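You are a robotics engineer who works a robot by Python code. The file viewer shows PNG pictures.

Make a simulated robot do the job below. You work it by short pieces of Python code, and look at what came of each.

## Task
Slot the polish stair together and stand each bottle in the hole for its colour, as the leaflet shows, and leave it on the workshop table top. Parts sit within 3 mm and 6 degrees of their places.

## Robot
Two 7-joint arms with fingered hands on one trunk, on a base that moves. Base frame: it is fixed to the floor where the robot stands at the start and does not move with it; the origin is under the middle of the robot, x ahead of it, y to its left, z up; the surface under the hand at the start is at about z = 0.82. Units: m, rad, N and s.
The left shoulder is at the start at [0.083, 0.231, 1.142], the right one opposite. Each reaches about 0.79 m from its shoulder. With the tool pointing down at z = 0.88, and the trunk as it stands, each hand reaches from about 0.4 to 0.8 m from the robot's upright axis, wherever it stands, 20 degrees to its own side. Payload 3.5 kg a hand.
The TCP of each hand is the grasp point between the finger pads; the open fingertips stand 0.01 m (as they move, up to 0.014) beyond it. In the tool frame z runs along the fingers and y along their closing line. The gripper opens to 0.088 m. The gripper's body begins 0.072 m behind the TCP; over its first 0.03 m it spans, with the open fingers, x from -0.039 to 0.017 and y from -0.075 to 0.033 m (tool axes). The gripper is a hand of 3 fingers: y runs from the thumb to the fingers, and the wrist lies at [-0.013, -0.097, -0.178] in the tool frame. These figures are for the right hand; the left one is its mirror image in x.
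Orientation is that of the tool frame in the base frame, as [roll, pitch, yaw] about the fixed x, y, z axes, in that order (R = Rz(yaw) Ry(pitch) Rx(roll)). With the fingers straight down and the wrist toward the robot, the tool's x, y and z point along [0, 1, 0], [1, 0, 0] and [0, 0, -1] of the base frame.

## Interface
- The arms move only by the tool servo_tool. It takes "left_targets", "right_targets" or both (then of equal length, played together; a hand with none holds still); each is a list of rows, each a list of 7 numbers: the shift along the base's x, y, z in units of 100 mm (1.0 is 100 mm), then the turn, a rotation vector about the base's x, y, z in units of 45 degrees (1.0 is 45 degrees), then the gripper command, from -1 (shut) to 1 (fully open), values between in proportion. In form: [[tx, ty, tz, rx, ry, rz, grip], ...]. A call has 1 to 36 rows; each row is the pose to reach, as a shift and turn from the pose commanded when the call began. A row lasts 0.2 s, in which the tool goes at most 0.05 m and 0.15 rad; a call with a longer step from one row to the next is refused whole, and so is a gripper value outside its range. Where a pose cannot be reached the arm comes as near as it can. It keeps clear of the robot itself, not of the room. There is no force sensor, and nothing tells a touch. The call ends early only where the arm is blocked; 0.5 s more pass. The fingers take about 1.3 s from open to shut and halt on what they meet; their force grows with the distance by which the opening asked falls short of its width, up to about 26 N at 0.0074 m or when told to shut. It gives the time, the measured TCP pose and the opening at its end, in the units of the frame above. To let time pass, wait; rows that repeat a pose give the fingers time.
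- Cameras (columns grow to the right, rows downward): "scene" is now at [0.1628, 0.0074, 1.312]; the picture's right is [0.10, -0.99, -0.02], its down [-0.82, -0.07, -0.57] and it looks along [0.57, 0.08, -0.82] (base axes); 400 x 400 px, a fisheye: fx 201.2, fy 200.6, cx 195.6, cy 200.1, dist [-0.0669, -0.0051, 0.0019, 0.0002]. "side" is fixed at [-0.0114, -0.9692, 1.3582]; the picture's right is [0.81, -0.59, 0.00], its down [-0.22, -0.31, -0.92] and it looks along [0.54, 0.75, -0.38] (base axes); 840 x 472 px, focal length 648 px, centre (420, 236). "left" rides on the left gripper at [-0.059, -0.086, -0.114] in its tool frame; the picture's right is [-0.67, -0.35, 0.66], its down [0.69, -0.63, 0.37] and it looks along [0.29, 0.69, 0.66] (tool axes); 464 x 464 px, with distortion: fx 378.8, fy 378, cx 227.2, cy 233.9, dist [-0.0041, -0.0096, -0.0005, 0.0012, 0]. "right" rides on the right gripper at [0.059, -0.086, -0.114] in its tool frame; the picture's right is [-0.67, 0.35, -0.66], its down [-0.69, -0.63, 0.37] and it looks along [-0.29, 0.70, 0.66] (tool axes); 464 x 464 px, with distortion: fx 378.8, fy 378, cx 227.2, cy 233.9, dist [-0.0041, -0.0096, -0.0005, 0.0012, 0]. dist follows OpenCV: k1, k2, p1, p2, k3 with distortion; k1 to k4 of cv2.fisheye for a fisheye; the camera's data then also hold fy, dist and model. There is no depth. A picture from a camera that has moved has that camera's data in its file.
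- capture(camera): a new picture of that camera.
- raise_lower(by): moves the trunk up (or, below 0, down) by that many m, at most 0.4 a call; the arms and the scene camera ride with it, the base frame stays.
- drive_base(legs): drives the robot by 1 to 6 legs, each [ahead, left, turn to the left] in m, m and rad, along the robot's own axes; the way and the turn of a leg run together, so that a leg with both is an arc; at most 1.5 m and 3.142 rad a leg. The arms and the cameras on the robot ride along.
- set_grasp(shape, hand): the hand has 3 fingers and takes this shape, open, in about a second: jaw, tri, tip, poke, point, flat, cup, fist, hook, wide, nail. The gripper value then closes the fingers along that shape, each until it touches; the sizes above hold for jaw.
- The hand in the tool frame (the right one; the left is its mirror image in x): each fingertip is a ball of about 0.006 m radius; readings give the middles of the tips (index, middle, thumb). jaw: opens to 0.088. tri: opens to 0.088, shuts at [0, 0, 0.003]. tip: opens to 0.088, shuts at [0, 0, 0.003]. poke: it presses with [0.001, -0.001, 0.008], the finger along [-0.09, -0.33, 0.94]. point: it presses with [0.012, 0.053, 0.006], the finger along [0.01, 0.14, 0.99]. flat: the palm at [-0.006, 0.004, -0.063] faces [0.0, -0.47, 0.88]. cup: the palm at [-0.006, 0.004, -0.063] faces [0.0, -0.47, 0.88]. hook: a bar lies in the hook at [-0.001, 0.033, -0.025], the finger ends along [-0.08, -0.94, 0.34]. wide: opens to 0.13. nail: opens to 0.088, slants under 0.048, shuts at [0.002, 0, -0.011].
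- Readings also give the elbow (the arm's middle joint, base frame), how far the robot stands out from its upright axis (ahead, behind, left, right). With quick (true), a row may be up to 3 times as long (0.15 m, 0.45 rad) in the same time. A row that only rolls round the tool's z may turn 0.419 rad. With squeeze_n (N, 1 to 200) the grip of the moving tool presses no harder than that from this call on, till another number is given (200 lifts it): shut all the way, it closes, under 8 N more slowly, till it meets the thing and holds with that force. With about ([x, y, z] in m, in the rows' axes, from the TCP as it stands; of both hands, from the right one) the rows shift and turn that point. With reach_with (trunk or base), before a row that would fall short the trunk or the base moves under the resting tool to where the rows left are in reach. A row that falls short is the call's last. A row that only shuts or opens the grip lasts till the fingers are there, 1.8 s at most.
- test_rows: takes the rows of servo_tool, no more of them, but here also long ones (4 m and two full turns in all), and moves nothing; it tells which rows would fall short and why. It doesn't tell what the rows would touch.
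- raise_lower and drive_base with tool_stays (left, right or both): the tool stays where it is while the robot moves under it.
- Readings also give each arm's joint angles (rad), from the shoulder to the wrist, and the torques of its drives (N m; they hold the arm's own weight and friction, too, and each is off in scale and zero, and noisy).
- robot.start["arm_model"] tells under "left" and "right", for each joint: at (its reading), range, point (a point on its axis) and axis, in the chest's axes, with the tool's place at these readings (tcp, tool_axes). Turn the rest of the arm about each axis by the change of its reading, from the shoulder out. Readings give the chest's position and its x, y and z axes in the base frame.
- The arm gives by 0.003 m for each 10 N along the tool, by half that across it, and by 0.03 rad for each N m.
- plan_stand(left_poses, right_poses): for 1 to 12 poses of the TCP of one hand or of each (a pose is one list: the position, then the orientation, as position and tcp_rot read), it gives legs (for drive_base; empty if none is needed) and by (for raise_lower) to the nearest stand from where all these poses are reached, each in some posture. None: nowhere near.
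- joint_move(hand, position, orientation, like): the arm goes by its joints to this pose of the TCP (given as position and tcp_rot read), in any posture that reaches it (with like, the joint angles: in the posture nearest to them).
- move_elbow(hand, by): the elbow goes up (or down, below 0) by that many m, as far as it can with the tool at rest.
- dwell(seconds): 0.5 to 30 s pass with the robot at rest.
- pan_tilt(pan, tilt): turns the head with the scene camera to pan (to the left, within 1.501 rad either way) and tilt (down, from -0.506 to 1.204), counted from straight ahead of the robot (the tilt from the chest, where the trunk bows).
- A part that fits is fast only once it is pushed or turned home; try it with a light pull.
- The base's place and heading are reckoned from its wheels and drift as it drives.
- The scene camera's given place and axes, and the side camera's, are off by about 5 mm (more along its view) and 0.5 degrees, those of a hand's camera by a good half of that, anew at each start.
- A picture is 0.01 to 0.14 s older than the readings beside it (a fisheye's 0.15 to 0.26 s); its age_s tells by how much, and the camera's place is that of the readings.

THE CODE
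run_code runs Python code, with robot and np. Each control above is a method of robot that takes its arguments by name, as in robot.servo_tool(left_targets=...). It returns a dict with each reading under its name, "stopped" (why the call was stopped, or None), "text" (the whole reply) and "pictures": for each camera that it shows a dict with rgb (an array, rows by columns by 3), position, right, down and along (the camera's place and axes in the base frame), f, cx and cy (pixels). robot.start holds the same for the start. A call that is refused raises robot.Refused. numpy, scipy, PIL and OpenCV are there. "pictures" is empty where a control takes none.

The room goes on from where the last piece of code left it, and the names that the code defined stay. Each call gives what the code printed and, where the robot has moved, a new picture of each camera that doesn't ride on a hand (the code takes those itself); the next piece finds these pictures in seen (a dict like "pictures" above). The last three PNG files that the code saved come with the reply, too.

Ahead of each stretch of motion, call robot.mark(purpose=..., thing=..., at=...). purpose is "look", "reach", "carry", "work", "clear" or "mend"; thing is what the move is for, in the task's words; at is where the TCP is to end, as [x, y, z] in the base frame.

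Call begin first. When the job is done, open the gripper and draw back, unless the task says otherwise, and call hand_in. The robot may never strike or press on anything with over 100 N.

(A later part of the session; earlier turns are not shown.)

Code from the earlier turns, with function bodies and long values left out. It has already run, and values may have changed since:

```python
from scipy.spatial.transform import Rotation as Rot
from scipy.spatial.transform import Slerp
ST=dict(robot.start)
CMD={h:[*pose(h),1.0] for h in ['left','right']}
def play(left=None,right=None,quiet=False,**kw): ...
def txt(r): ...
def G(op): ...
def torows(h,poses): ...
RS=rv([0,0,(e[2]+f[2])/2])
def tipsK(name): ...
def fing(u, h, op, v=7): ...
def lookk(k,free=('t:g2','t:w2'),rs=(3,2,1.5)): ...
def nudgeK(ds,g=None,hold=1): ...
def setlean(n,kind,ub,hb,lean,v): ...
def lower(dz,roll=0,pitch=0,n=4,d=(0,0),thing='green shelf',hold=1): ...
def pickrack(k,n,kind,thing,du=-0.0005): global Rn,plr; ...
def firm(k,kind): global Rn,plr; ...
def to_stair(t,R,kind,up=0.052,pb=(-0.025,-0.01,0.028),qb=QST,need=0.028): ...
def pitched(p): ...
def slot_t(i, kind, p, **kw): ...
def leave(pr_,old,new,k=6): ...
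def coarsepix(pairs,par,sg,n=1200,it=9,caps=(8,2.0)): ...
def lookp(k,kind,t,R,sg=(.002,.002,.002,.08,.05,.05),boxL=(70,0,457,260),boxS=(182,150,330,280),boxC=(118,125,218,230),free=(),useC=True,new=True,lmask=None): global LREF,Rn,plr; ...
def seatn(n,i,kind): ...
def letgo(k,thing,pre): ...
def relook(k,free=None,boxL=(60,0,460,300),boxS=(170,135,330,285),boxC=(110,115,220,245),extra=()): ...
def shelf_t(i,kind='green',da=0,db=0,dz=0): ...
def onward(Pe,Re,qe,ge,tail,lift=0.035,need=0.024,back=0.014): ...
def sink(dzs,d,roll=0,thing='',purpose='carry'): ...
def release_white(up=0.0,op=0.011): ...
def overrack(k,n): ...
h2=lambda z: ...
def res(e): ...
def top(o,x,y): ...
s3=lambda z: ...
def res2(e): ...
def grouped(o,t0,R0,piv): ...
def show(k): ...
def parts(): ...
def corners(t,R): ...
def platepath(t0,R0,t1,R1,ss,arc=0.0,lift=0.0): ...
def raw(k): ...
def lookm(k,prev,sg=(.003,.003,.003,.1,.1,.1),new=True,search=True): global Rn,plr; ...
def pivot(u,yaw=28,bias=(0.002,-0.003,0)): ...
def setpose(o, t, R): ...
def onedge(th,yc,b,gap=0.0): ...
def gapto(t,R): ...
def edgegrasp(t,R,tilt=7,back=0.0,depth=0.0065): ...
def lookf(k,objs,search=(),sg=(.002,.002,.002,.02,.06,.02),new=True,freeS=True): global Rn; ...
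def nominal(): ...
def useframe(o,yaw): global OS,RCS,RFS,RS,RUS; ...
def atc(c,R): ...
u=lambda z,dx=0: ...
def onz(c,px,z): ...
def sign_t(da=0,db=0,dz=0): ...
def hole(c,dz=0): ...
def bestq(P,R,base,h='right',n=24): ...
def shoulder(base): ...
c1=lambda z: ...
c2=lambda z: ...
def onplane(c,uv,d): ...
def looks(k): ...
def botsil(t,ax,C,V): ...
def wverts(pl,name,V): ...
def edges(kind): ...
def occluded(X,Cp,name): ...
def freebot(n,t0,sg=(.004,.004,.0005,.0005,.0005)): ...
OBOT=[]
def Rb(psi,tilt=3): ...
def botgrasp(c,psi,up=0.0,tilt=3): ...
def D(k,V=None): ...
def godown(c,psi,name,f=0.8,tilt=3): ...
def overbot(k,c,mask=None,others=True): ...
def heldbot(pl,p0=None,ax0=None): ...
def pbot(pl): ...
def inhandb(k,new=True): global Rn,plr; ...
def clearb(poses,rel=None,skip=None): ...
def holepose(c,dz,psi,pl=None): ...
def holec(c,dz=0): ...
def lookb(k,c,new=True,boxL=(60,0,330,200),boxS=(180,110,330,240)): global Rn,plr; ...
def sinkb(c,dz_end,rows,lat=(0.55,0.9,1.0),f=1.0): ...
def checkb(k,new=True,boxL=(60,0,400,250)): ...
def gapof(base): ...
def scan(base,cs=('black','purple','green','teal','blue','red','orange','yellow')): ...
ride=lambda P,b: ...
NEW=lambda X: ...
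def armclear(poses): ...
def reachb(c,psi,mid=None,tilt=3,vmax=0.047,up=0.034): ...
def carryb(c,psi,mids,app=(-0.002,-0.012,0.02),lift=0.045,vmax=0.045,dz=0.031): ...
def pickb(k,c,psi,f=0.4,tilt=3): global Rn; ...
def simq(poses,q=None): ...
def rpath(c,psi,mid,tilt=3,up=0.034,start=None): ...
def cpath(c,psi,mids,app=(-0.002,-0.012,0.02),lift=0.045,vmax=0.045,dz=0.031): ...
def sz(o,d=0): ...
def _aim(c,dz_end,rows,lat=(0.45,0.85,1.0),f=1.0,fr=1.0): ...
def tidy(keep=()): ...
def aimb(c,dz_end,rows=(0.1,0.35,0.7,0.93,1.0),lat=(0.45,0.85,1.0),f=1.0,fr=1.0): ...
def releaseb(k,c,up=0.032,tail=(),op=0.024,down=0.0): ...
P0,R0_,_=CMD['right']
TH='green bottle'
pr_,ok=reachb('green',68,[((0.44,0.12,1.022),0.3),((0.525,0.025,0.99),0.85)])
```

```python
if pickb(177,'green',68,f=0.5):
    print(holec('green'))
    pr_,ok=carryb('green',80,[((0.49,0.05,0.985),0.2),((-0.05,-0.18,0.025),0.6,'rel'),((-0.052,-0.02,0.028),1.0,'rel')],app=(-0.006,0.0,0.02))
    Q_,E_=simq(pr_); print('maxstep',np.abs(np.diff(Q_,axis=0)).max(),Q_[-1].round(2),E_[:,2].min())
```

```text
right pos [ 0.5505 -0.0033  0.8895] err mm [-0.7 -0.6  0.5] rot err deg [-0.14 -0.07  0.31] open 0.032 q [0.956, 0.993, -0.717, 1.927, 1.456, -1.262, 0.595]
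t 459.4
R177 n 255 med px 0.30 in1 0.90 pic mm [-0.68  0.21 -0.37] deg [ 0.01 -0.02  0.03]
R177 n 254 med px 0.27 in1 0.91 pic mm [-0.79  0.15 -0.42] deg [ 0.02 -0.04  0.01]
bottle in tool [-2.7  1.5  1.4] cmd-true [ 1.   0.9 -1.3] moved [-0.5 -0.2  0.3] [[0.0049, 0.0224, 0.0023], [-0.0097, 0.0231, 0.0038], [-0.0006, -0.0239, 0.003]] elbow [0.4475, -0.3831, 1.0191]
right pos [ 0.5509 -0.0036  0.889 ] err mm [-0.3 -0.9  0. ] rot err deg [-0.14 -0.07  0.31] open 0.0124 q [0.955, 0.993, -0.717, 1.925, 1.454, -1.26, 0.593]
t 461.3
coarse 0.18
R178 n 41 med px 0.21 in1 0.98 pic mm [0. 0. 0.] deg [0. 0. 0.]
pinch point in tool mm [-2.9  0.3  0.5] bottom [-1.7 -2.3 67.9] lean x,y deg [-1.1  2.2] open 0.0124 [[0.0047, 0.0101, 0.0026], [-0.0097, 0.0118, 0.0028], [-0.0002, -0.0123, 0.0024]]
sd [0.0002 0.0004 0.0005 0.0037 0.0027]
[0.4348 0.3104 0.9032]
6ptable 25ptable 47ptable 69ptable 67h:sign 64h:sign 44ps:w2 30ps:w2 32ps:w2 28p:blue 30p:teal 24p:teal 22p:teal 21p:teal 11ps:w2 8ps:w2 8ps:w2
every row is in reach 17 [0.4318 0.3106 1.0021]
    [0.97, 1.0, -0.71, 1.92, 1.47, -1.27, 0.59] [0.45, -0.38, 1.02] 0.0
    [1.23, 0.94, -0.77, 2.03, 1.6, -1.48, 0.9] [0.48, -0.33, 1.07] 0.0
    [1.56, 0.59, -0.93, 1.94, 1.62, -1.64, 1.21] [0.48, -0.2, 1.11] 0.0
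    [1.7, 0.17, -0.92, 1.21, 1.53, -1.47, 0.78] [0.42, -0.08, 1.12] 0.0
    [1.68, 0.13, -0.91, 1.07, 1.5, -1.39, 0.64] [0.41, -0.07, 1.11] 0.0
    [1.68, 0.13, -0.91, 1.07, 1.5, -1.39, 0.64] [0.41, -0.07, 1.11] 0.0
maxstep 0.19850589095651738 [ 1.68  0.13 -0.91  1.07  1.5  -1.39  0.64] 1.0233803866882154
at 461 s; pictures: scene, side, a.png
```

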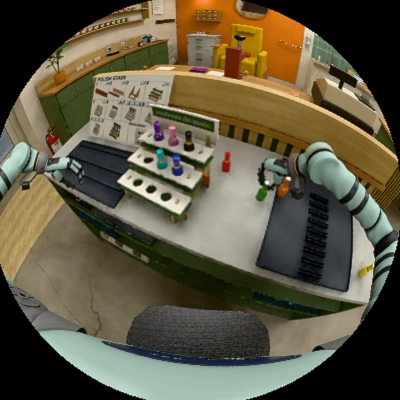

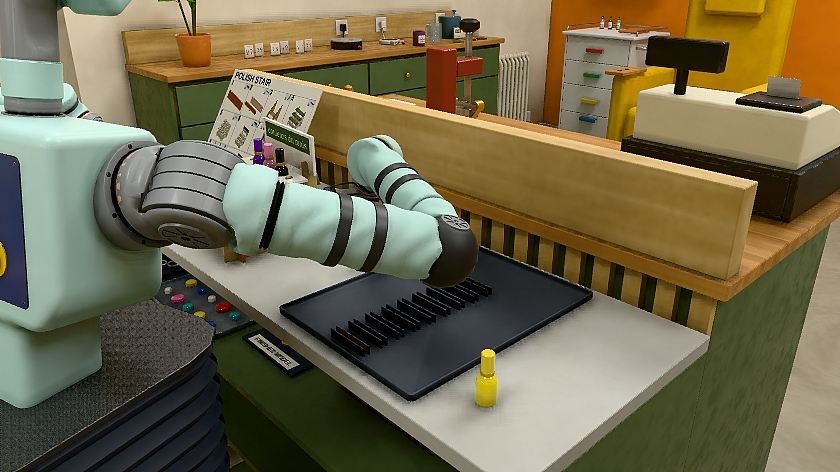

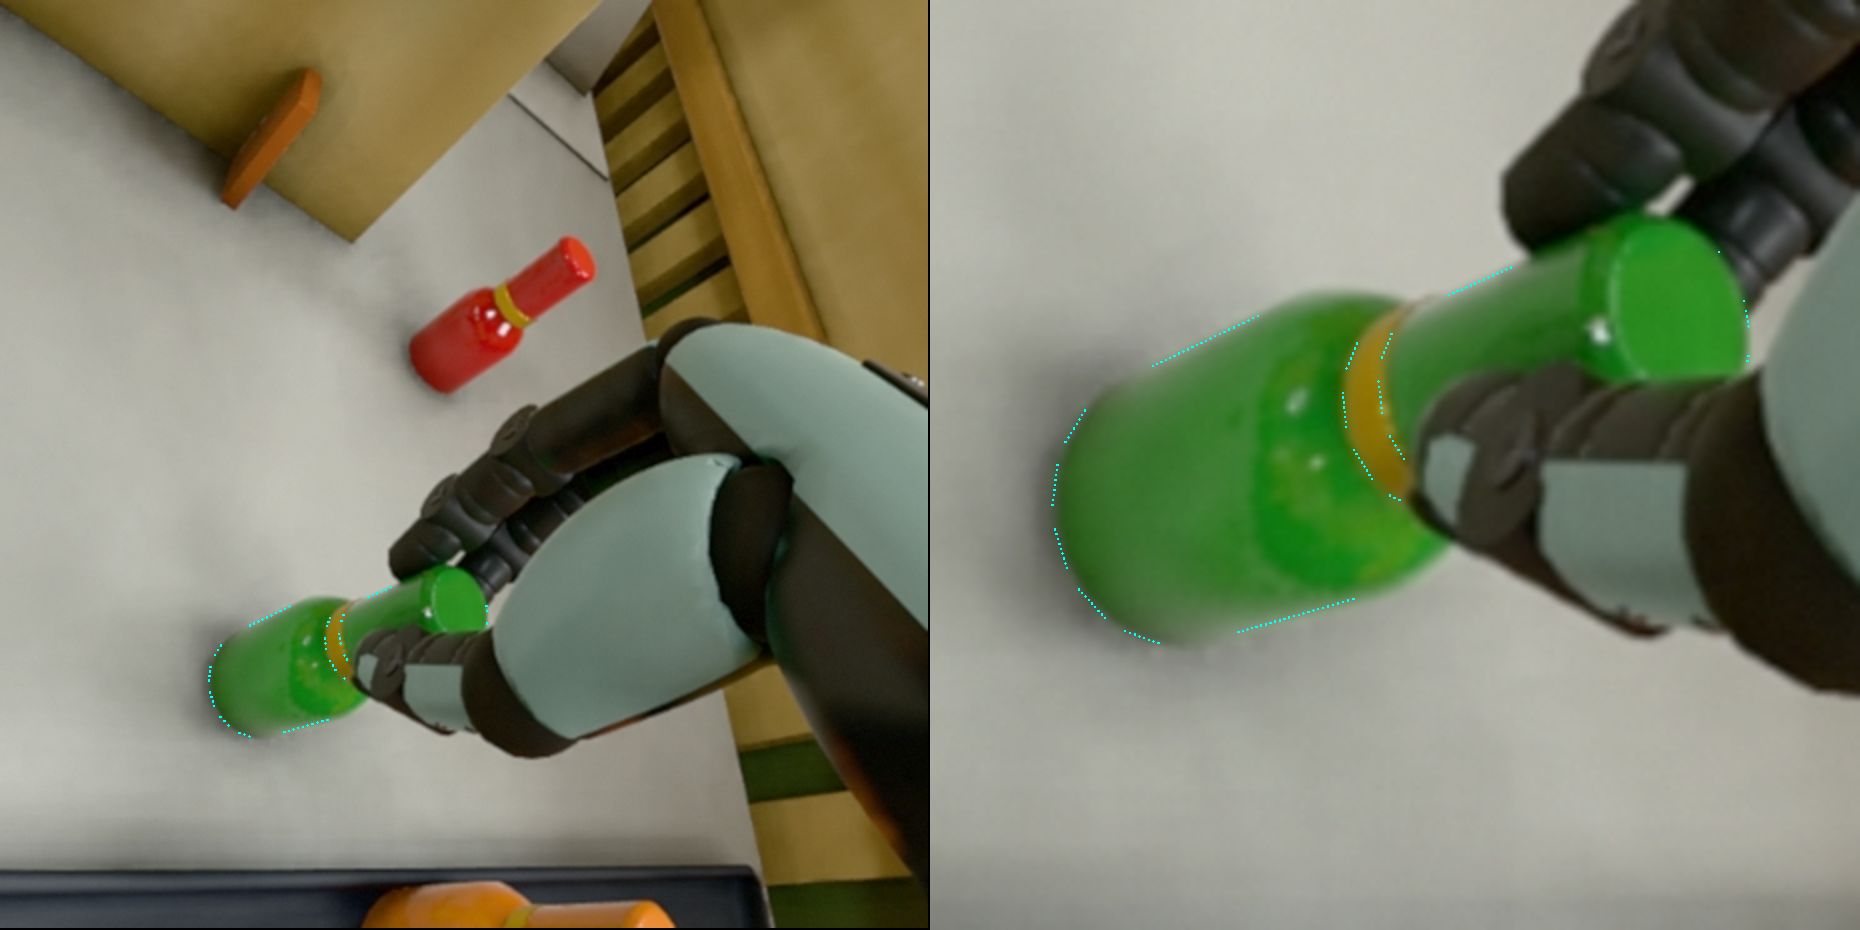

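```python
assert ok
robot.mark(purpose='carry',thing=TH,at=[float(x) for x in pr_[-1][0]])
play(right=pr_); OBOT.remove('B:green')
lookb(179,'green',boxL=(100,45,260,165))
```

```text
right pos [0.4303 0.3105 0.999 ] err mm [-1.5 -0.1 -3.1] rot err deg [ 0.23 -0.1   0.17] open 0.0114 q [1.679, 0.141, -0.922, 1.089, 1.496, -1.384, 0.649]
t 465.1
R179 n 36 med px 0.27 in1 0.92 pic mm [-0.5 -0.3  0. ] deg [ 0.06 -0.06  0.06]
L179 n 1152 med px 0.23 in1 0.91 pic mm [ 0.18  0.3  -1.1 ] deg [ 0.04 -0.1   0.14]
search 0.3
R179 n 856 med px 0.25 in1 0.96 pic mm [ 0.74 -0.14  0.18] deg [ 0.09 -0.13  0.03]
L179 n 1155 med px 0.22 in1 0.93 pic mm [ 0.22  0.33 -1.11] deg [ 0.04 -0.09  0.15]
pinch point in tool mm [-4.5 -0.1 -0.7] bottom [-3.  -2.4 66.8] lean x,y deg [-1.3  2. ] open 0.0114 [[0.0042, 0.0081, 0.0018], [-0.0095, 0.0124, 0.0029], [-0.0002, -0.0121, 0.0016]]
BOTTOM off (a,b,h) [ 1.2  -0.8  30.29] lean (a,b) deg [ 0.02 -0.4 ] cmd-true [0.2 0.6 1.9] elbow [0.4146, -0.075, 1.11]
at 465 s; pictures: scene, side, a.png
```

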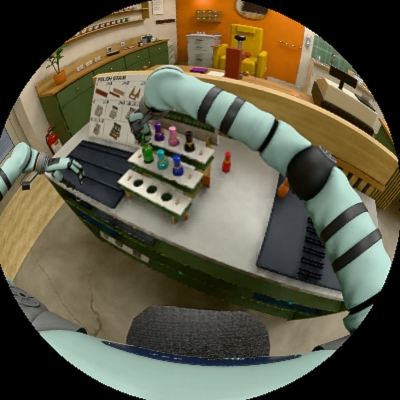

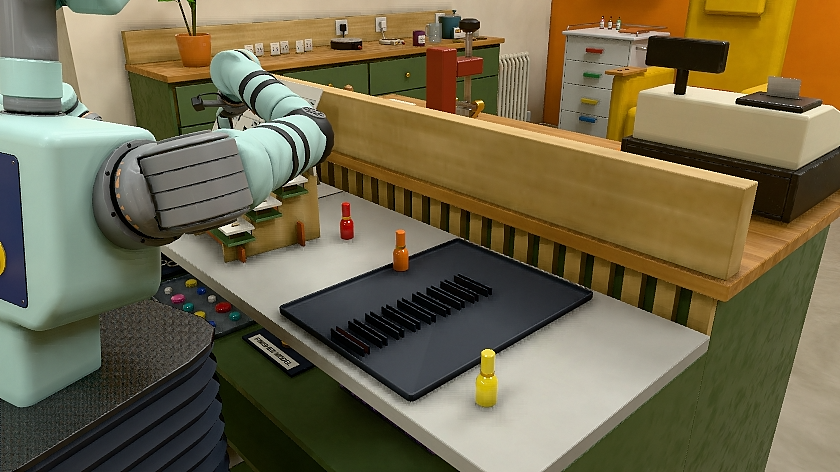

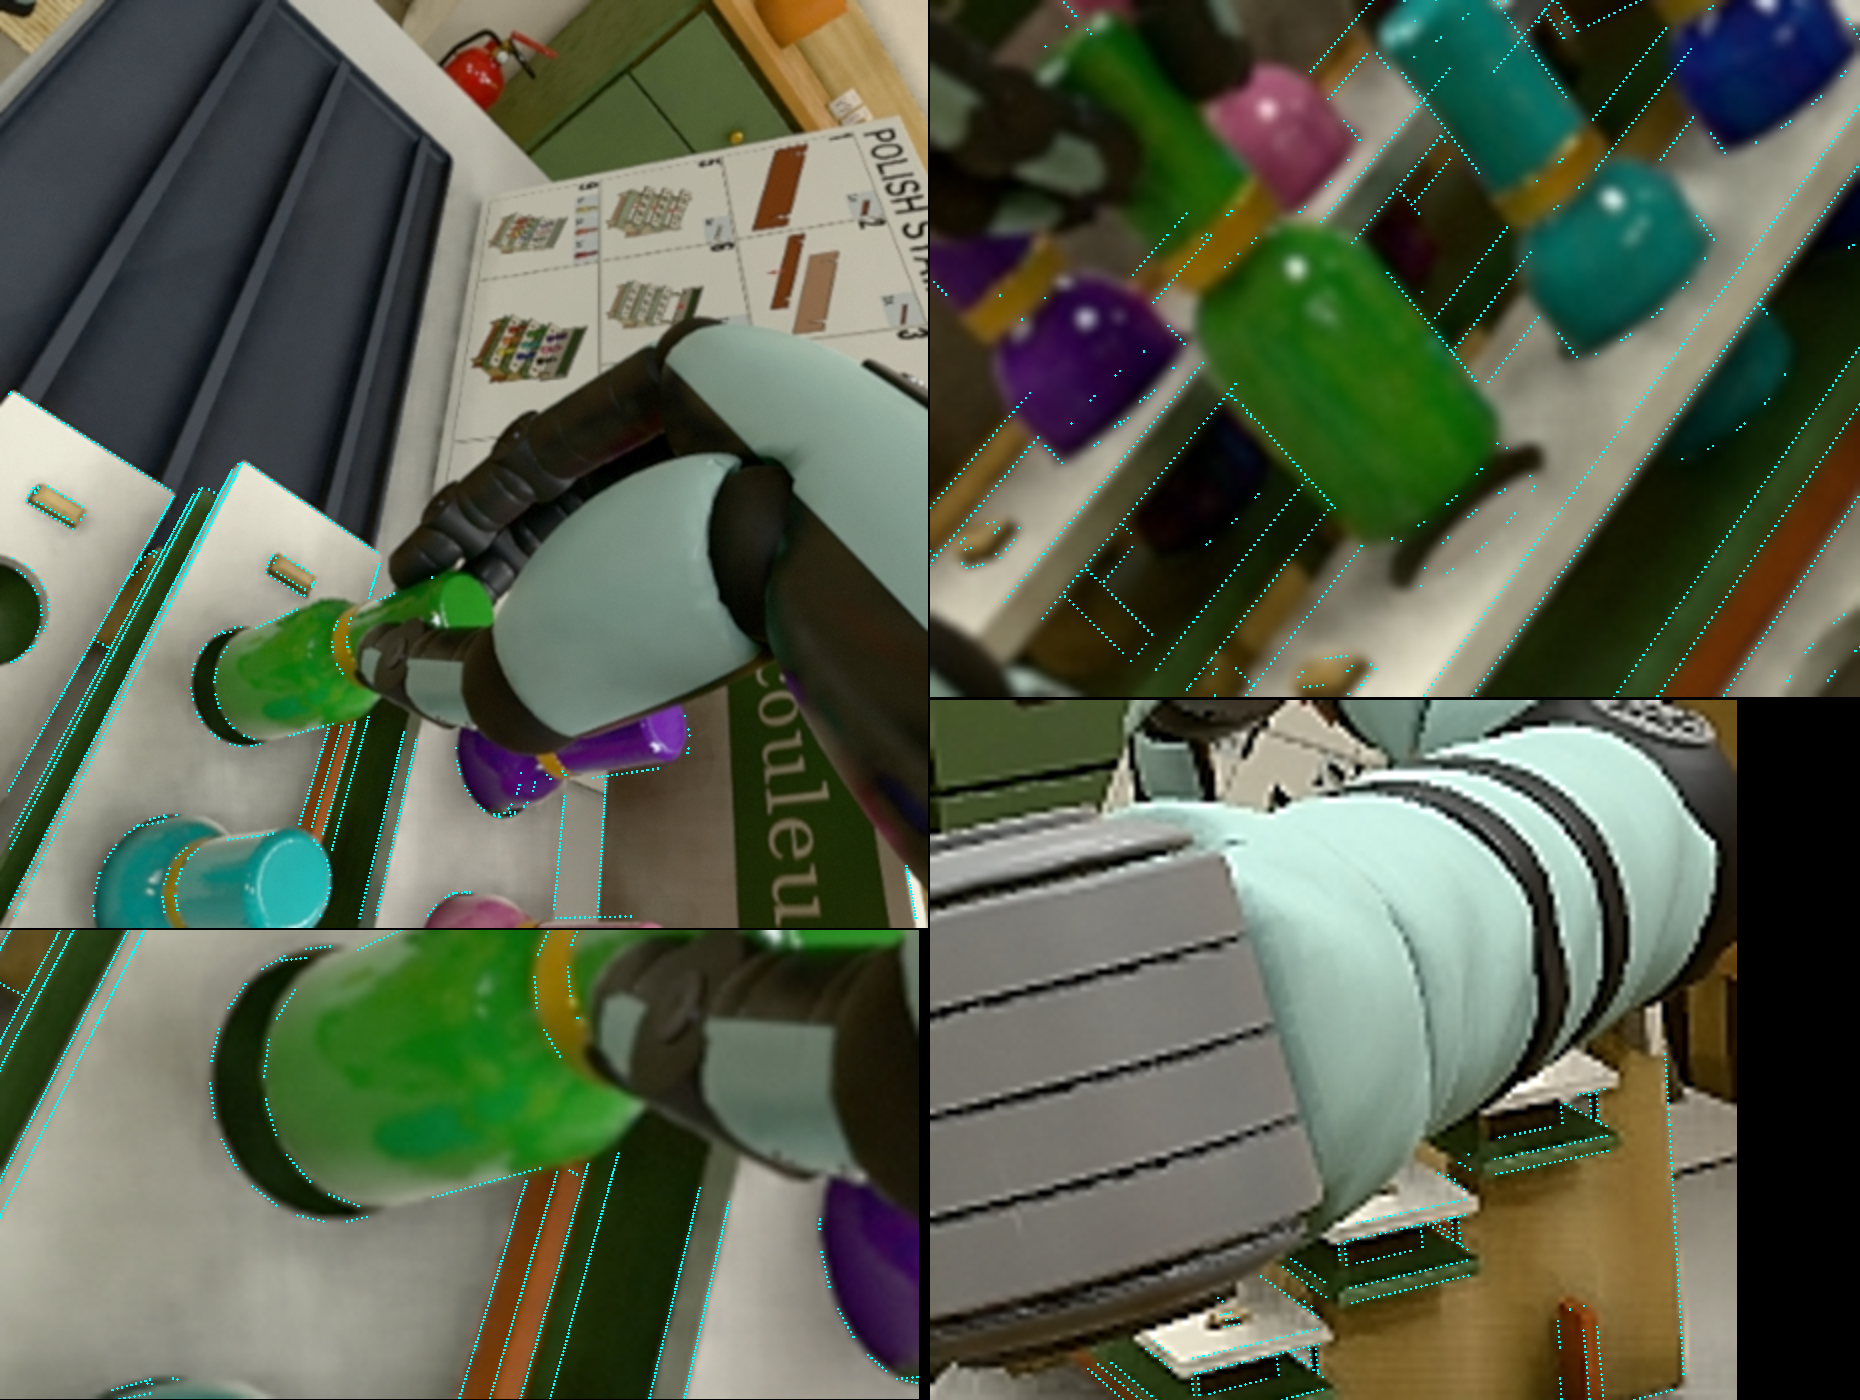

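```python
aimb('green',0.0205,rows=(0.1,0.35,0.75,1.0),f=0.9,fr=0.0)
lookb(180,'green',boxL=(100,45,260,165))
```

```text
tcp shift [-1.1  0.7 -9.8]
8ps:w2 6ps:w2 2ps:w2 1ps:w2 1ps:w2
right pos [0.43   0.3103 0.9913] err mm [-0.7 -1.  -1.1] rot err deg [ 0.12 -0.09  0.05] open 0.0114 q [1.662, 0.14, -0.932, 1.098, 1.477, -1.37, 0.653]
t 466.2
R180 n 29 med px 0.52 in1 0.86 pic mm [-0.5 -0.3  0. ] deg [ 0.06 -0.06  0.06]
L180 n 1126 med px 0.22 in1 0.92 pic mm [ 0.38  0.45 -0.99] deg [ 0.02 -0.07  0.14]
search 0.28
R180 n 902 med px 0.23 in1 0.97 pic mm [0.3  0.91 0.01] deg [-0.1  -0.08 -0.03]
L180 n 1120 med px 0.21 in1 0.93 pic mm [ 0.4   0.53 -0.93] deg [ 0.01 -0.07  0.14]
pinch point in tool mm [-5.1  0.4  0.2] bottom [-2.9 -2.4 67.6] lean x,y deg [-1.9  2.3] open 0.0114 [[0.0042, 0.0081, 0.0018], [-0.009, 0.0119, 0.0029], [-0.0002, -0.0121, 0.0016]]
BOTTOM off (a,b,h) [ 0.31 -0.72 20.16] lean (a,b) deg [ 0.77 -0.35] cmd-true [-0.2  1.5  1.4] elbow [0.4136, -0.0768, 1.1037]
at 466 s; pictures: scene, side, a.png
```

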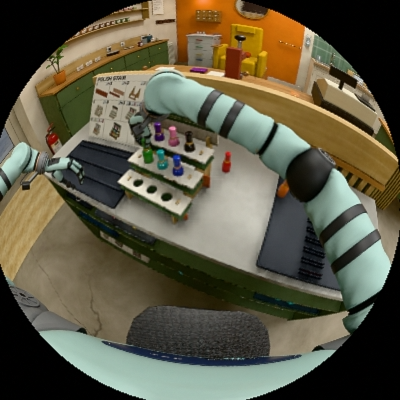

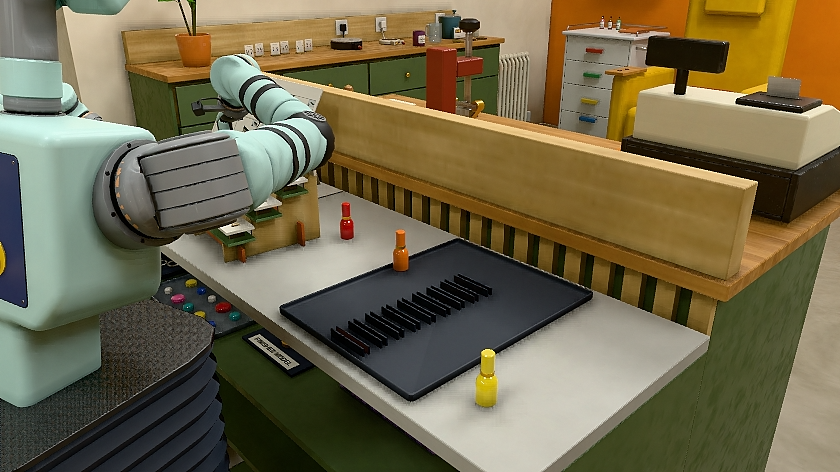

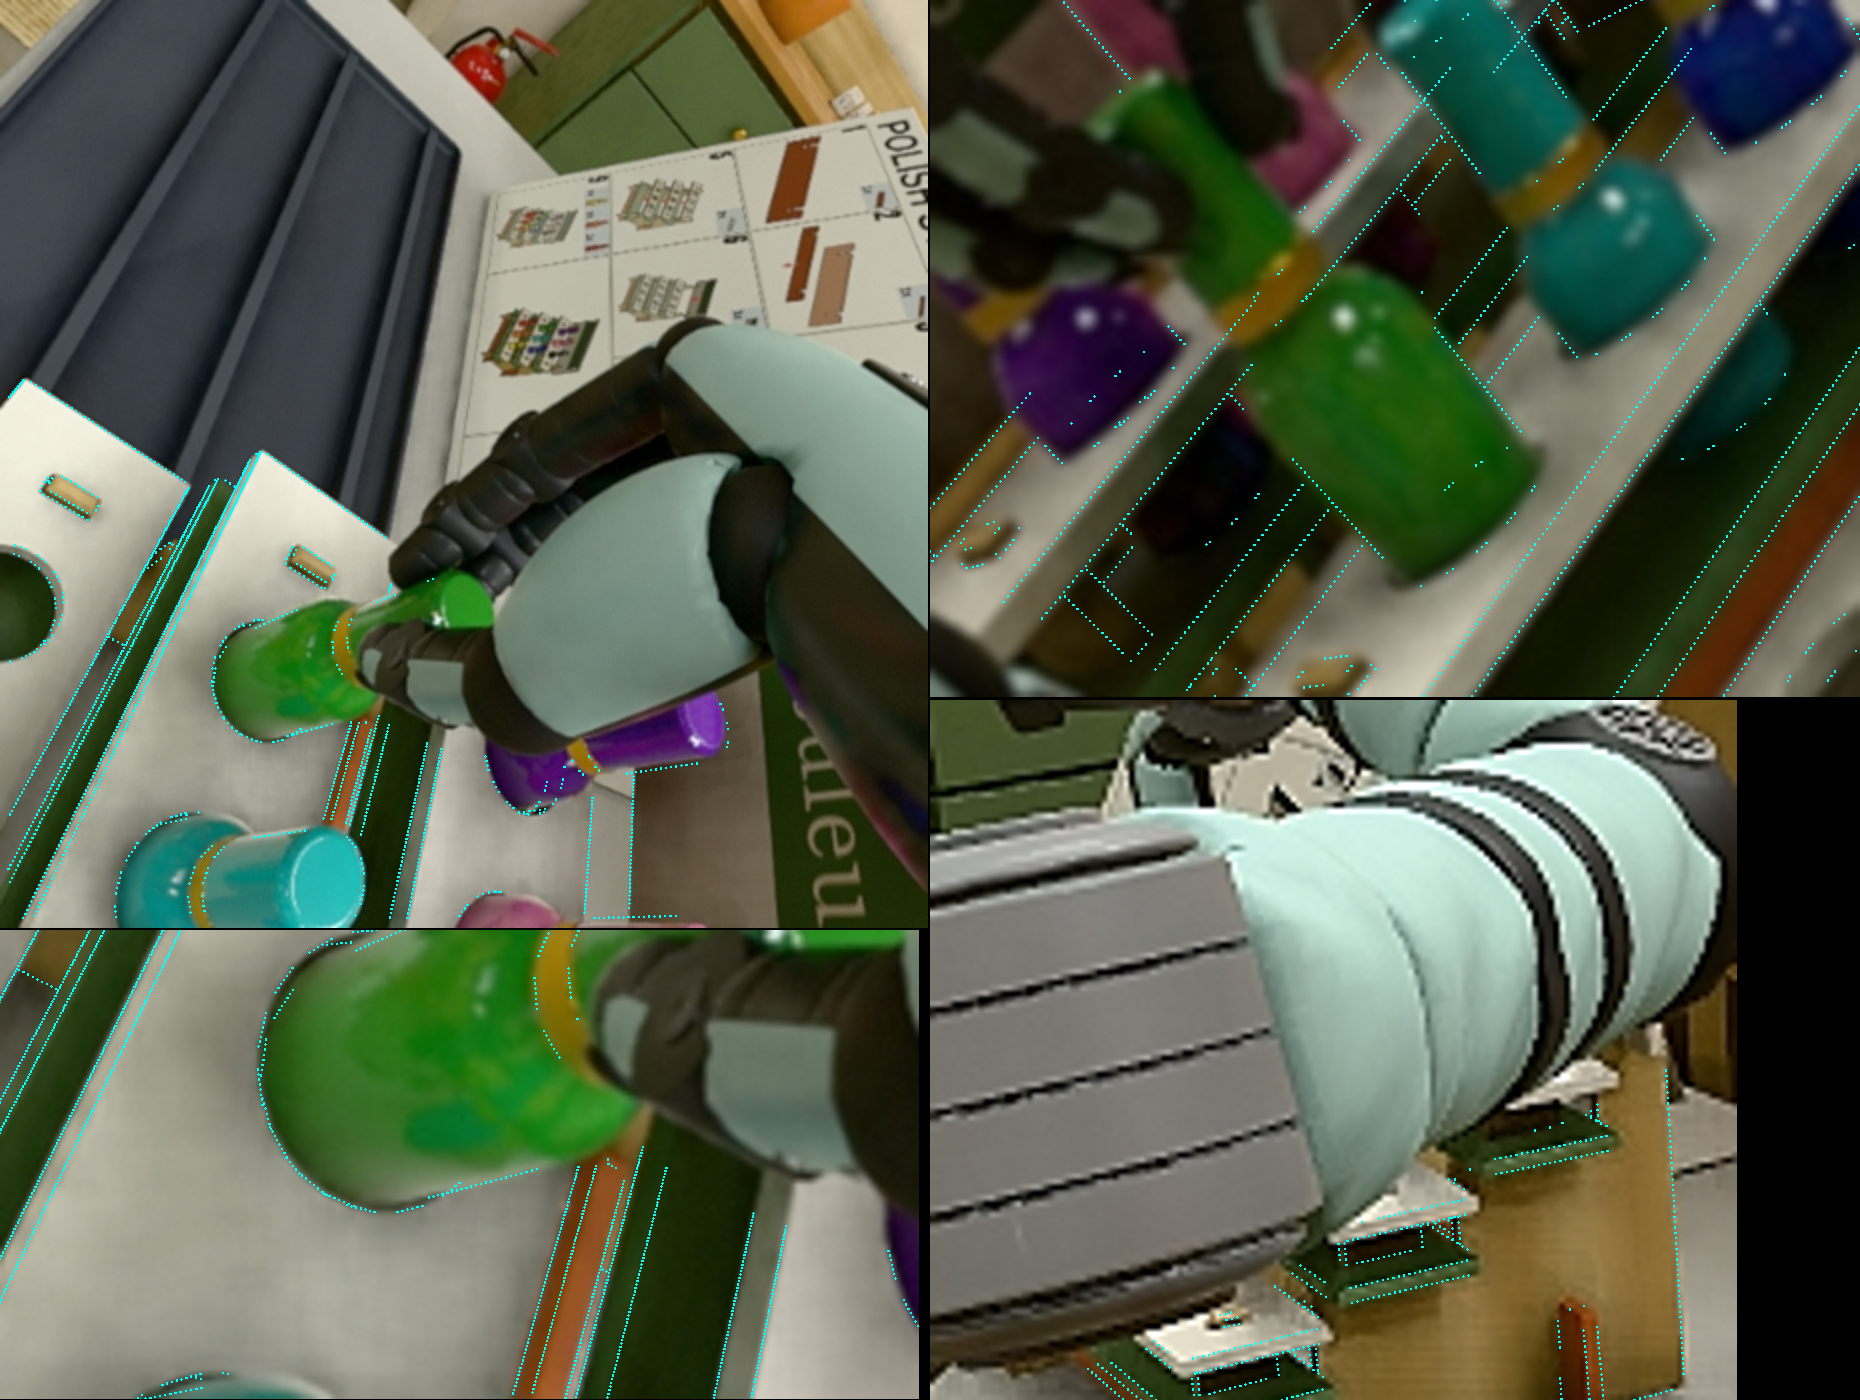

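```python
sinkb('green',-0.0005,(0.14,0.42,0.72,0.93,1.0),f=0.0)
lookb(181,'green',boxL=(100,45,260,165))
```

```text
right pos [0.4308 0.3112 0.9713] err mm [ 0.1 -0.1 -0.4] rot err deg [ 0.12 -0.09  0.05] open 0.0114 q [1.627, 0.127, -0.946, 1.091, 1.442, -1.333, 0.634]
t 467.6
R181 n 23 med px 0.21 in1 0.87 pic mm [-0.5 -0.3  0. ] deg [ 0.06 -0.06  0.06]
L181 n 1091 med px 0.22 in1 0.92 pic mm [ 0.26  0.52 -0.98] deg [ 0.01 -0.08  0.13]
search 0.29
R181 n 970 med px 0.27 in1 0.98 pic mm [-0.72  1.13  0.16] deg [-0.12 -0.08 -0.14]
L181 n 1088 med px 0.22 in1 0.93 pic mm [ 0.18  0.56 -1.  ] deg [ 0.   -0.09  0.13]
pinch point in tool mm [-4.8  0.4 -1.1] bottom [-0.1 -4.6 66. ] lean x,y deg [-4.   4.2] open 0.0114 [[0.0042, 0.0081, 0.0018], [-0.009, 0.0119, 0.0029], [-0.0002, -0.0121, 0.0016]]
BOTTOM off (a,b,h) [-2.1  -1.22  1.53] lean (a,b) deg [3.19 1.1 ] cmd-true [-0.9  0.3  0.8] elbow [0.4135, -0.0803, 1.0938]
at 468 s; pictures: scene, side, a.png
```

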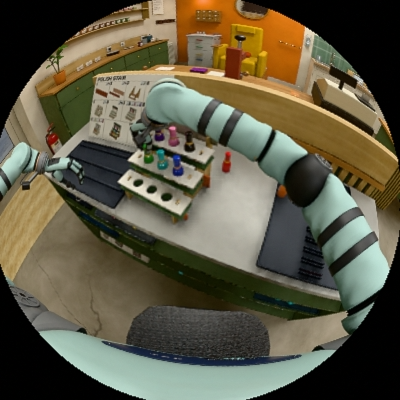

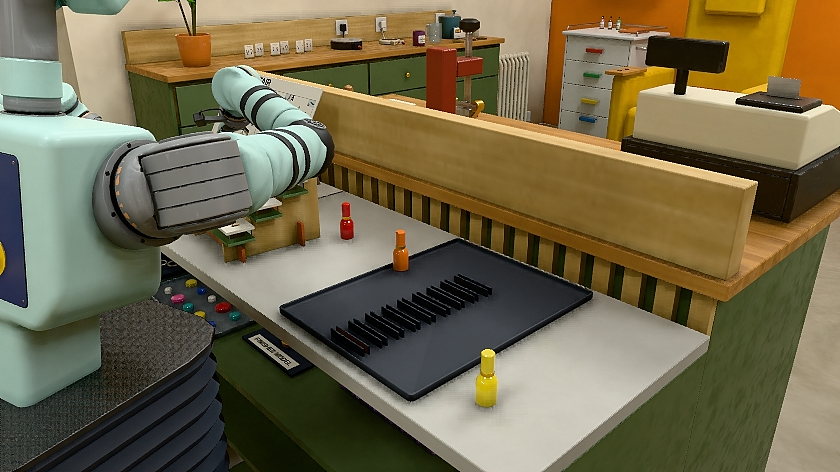

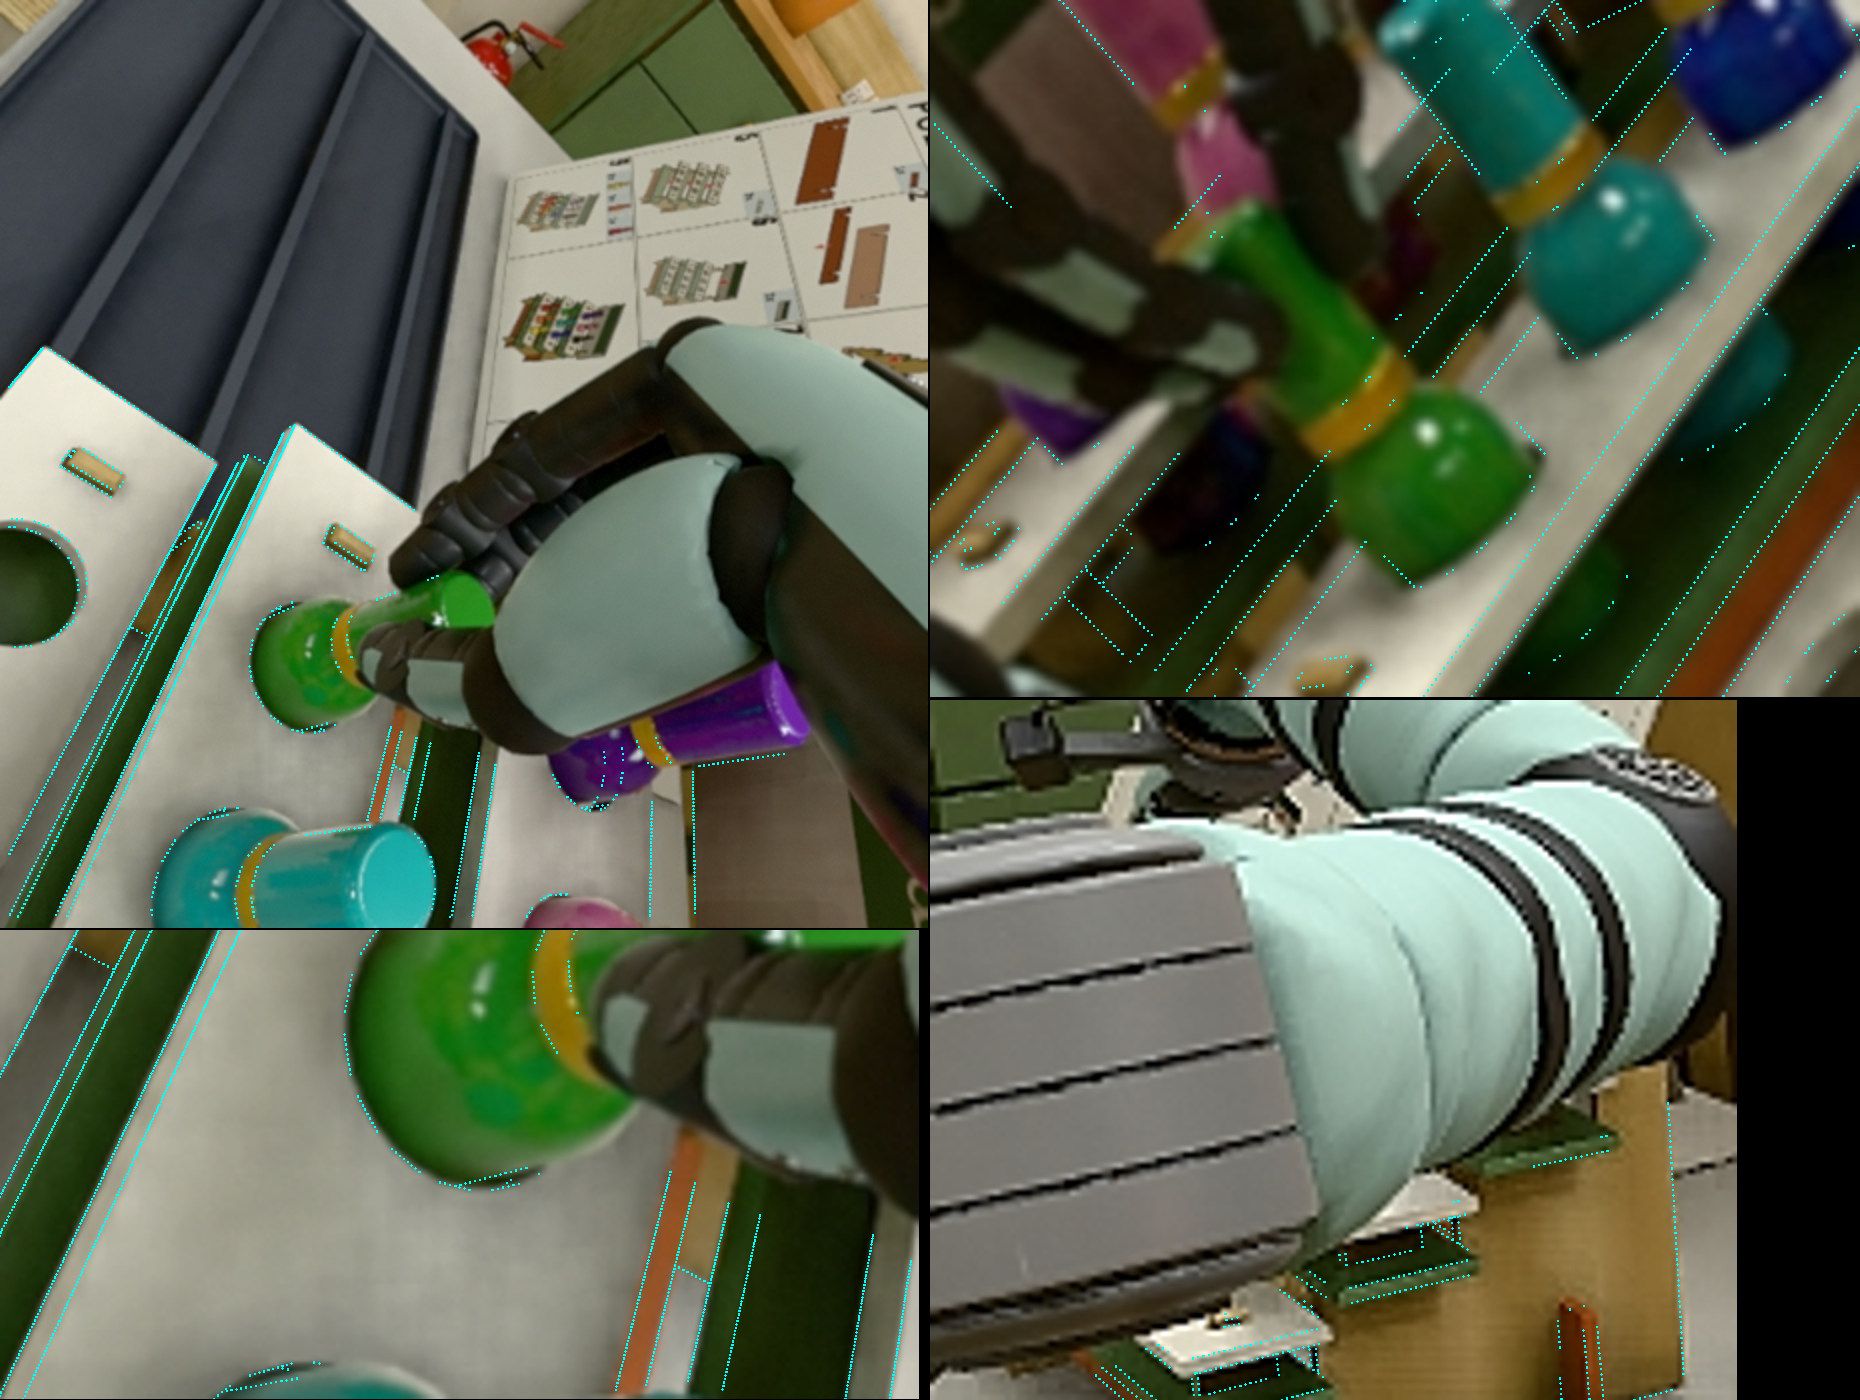

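```python
P0,R0_,_=CMD['right']
releaseb(182,'green',tail=[(P0+RS@[-0.008,-0.014,0.048],R0_,G(0.024),0.025)])
TH='yellow bottle'
for psi in (20,35,50,65):
    for nm,mid in (('a',[((0.44,0.12,1.02),0.0),((0.535,-0.08,0.98),0.1),((0.53,-0.33,0.96),0.55)]),('b',[((0.44,0.12,1.02),0.0),((0.50,-0.08,0.98),0.1),((0.49,-0.33,0.96),0.55)])):
        p_=rpath('yellow',psi,mid); Q_,E_=simq(p_); print(psi,nm,len(p_),Q_[-1].round(2),'elb',E_[-1].round(2),'max j2 %.2f j4 %.2f j6 %.2f minj1 %.2f'%(Q_[:,1].max(),Q_[:,3].max(),Q_[:,5].max(),Q_[:,0].min()),'maxstep %.2f'%np.abs(np.diff(Q_,axis=0)).max())
```

```text
17h:teal 19hs:w3 19h:teal 21h:teal 25h:teal 31h:teal 34h:teal
right pos [0.4237 0.2971 1.018 ] err mm [ 0.7  0.  -1.7] rot err deg [ 0.12 -0.09  0.05] open 0.0236 q [1.682, 0.188, -0.913, 1.192, 1.522, -1.447, 0.728]
t 470.1
R182 n 767 med px 0.20 in1 0.98 pic mm [-1.25  1.5   0.23] deg [ 0.13 -0.22 -0.04]
L182 n 1080 med px 0.21 in1 0.92 pic mm [ 0.21  0.29 -1.2 ] deg [ 0.04 -0.09  0.16]
R182 n 855 med px 0.21 in1 0.97 pic mm [-1.3  1.6  0.2] deg [ 0.12 -0.24 -0.04]
L182 n 1173 med px 0.21 in1 0.94 pic mm [ 0.12  0.28 -1.18] deg [ 0.05 -0.1   0.17]
I:pink [-1.1  0.9  0.3] [ 0.6 -0.3]
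I:black [ 0.9  1.  -0.4] [-0.2  0.1]
I:purple [ 0.9  0.3 -0.1] [0.1 0.2]
I:blue [ 1.1  0.3 -0.3] [0.4 0.7]
I:teal [-1.  -0.2  0. ] [0.1 0.2]
I:green [-0.2  0.7  0.2] [0.  0.3]
20 a 22 [-0.74  0.88  0.89  2.22  1.62 -1.21  0.32] elb [ 0.1  -0.57  1.02] max j2 1.75 j4 2.24 j6 -0.91 minj1 -0.81 maxstep 0.51
20 b 22 [-0.59  0.76  0.92  2.23  1.65 -1.44  0.34] elb [ 0.1  -0.55  0.98] max j2 1.67 j4 2.32 j6 -1.02 minj1 -0.64 maxstep 0.49
35 a 22 [-0.67  0.87  0.9   2.12  1.88 -1.33 -0.02] elb [ 0.11 -0.57  1.01] max j2 1.66 j4 2.15 j6 -0.98 minj1 -0.73 maxstep 0.53
35 b 21 [-0.62  0.84  0.91  2.12  1.88 -1.4   0.  ] elb [ 0.11 -0.56  1.  ] max j2 1.68 j4 2.28 j6 -1.00 minj1 -0.68 maxstep 0.52
50 a 22 [-0.63  0.92  0.89  2.    2.11 -1.45 -0.3 ] elb [ 0.13 -0.57  1.01] max j2 1.65 j4 2.11 j6 -1.03 minj1 -0.69 maxstep 0.47
50 b 21 [-0.6   0.9   0.9   2.    2.11 -1.49 -0.28] elb [ 0.13 -0.57  1.01] max j2 1.65 j4 2.25 j6 -1.03 minj1 -0.66 maxstep 0.56
65 a 22 [-0.59  1.    0.86  1.89  2.31 -1.6  -0.51] elb [ 0.15 -0.58  1.02] max j2 1.63 j4 2.08 j6 -1.11 minj1 -0.65 maxstep 0.41
65 b 21 [-0.57  0.98  0.86  1.89  2.31 -1.63 -0.49] elb [ 0.15 -0.57  1.02] max j2 1.64 j4 2.23 j6 -1.05 minj1 -0.63 maxstep 0.53
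at 470 s; pictures: scene, side, a.png
```

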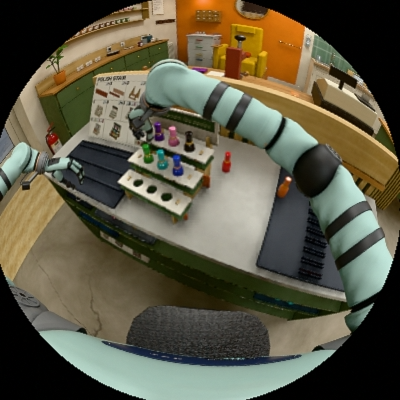

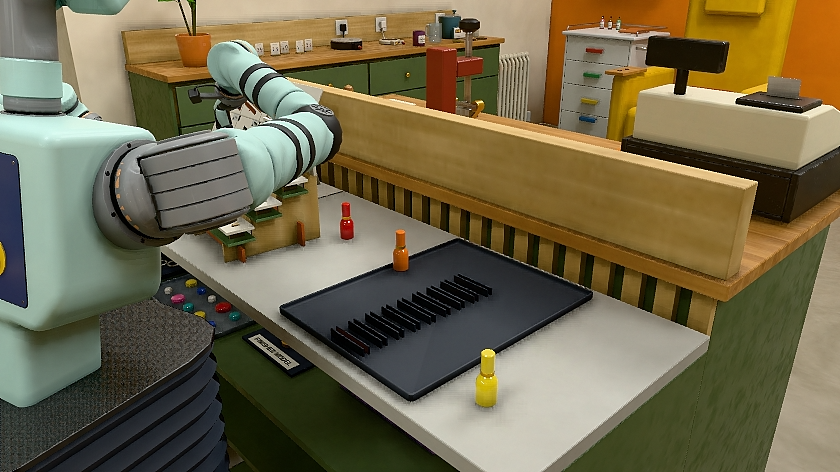

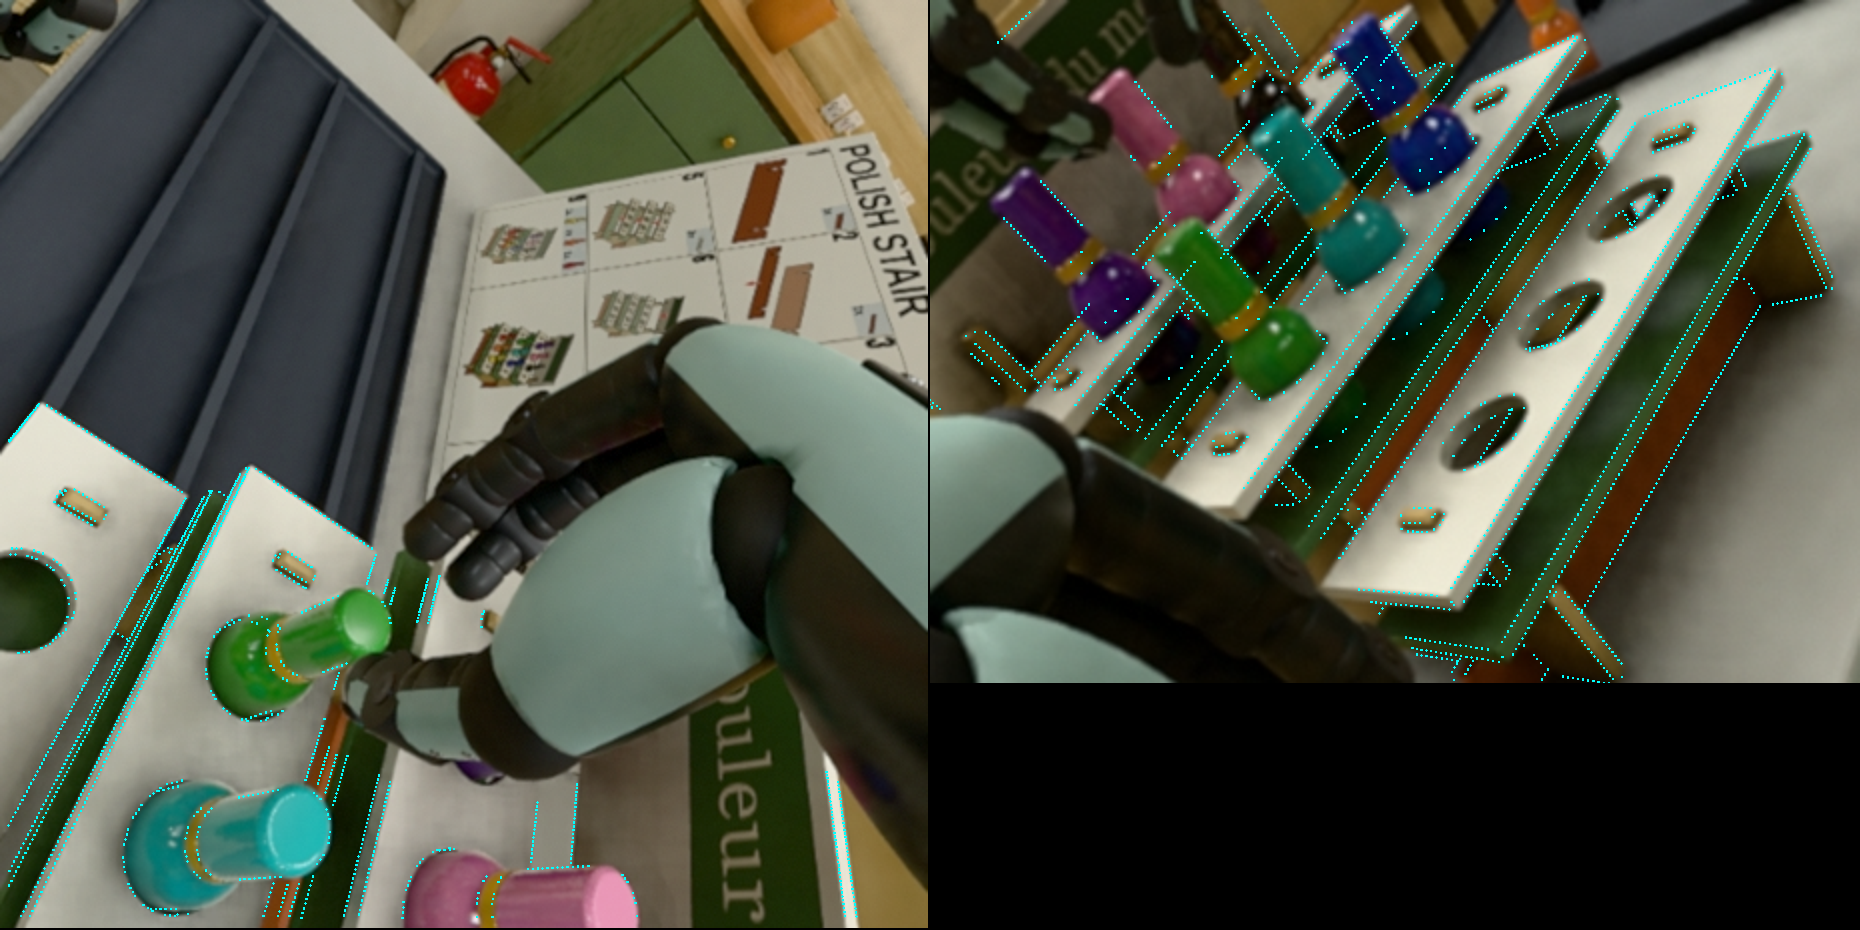

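```python
def retime(start,poses,dq=0.24,sub=4):
    # slow the path where the joints would have to move fast; keeps the geometry
    pts=[tuple(start)]+list(poses); n=len(pts)-1
    from scipy.interpolate import PchipInterpolator as PI
    u=np.arange(n+1); fp=PI(u,np.array([p[0] for p in pts])); sl=Slerp(u,Rot.from_matrix([p[1] for p in pts]))
    Q_,_=simq(poses); Q_=np.r_[[ST['right_joint angles']],Q_]; d=np.maximum(1,np.abs(np.diff(Q_,axis=0)).max(1)/dq)
    d=np.maximum(d,np.convolve(np.r_[1,d,1],[.25,.5,.25],'valid')); s=np.r_[0,np.cumsum(d)]; N=int(np.ceil(s[-1]-1e-6))
    uu=np.clip(np.interp(np.arange(1,N+1)*s[-1]/N,s,u),0,n)
    return [(fp(x),sl([x])[0].as_matrix(),pts[int(np.ceil(x-1e-9))][2]) for x in uu]
def vet(pr_,rel=None,skip=None):
    clearb(pr_,rel,skip); Q_,E_=simq(pr_); print(len(pr_),'rows; maxstep %.2f'%np.abs(np.diff(Q_,axis=0)).max(),'max j2 %.2f j4 %.2f'%(Q_[:,1].max(),Q_[:,3].max()),Q_[-1].round(2),'elbow',E_[-1].round(2),'min z %.2f'%E_[:,2].min())
    r=robot.test_rows(right_targets=torows('right',pr_)); print(txt(r)); return 'every row' in r['text']
pr_,ok=reachb('yellow',55,[((0.437,0.12,1.018),0.0),((0.55,-0.09,0.978),0.05),((0.545,-0.33,0.958),0.5)])
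pr_=retime(CMD['right'],pr_[:-1]); pr_+=[pr_[-1]]; ok=vet(pr_)
Pg,Rg=botgrasp('yellow',55); print(txt(robot.test_rows(right_targets=torows('right',pr_+[(Pg-[0,0,0.003],Rg,0)]))))
```

```text
31hgreen 30h:teal 30h:blue 39h:blue 48hs:w3 60h:sign 80h:sign 113h:sign 97hrange 78hrange 82hrange 107hrange 138htable 134htable 130htable 101hellow 66hellow 45hellow 37hellow 26hellow 20hellow 20hellow
every row is in reach 22
    [1.66, 0.23, -0.91, 1.26, 1.54, -1.47, 0.75] [0.43, -0.1, 1.11] 0.0
    [1.32, 0.87, -0.76, 2.0, 1.73, -1.55, 0.82] [0.48, -0.3, 1.08] 0.0
    [0.74, 1.38, -0.35, 2.02, 2.01, -1.31, 0.19] [0.4, -0.48, 1.09] 0.0
    [-0.46, 1.37, 0.73, 1.96, 2.27, -1.34, -0.25] [0.24, -0.58, 1.09] 0.0
    [-0.69, 1.02, 0.97, 1.98, 2.26, -1.5, -0.34] [0.14, -0.58, 1.04] 0.0
    [-0.69, 1.02, 0.97, 1.98, 2.26, -1.5, -0.34] [0.14, -0.58, 1.04] 0.0
31hgreen 30h:teal 31h:blue 36h:blue 47hs:w3 59h:sign 74h:sign 103h:sign 106hrange 82hrange 77hrange 93hrange 118hrange 138htable 135htable 133htable 130htable 95hellow 61hellow 44hellow 36hellow 26hellow 20hellow 20hellow
24 rows; maxstep 0.25 max j2 1.61 j4 2.04 [-0.67  1.    0.97  1.98  2.26 -1.52 -0.32] elbow [ 0.14 -0.58  1.04] min z 1.04
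every row is in reach
every row is in reach
at 470 s; pictures: scene, side
```

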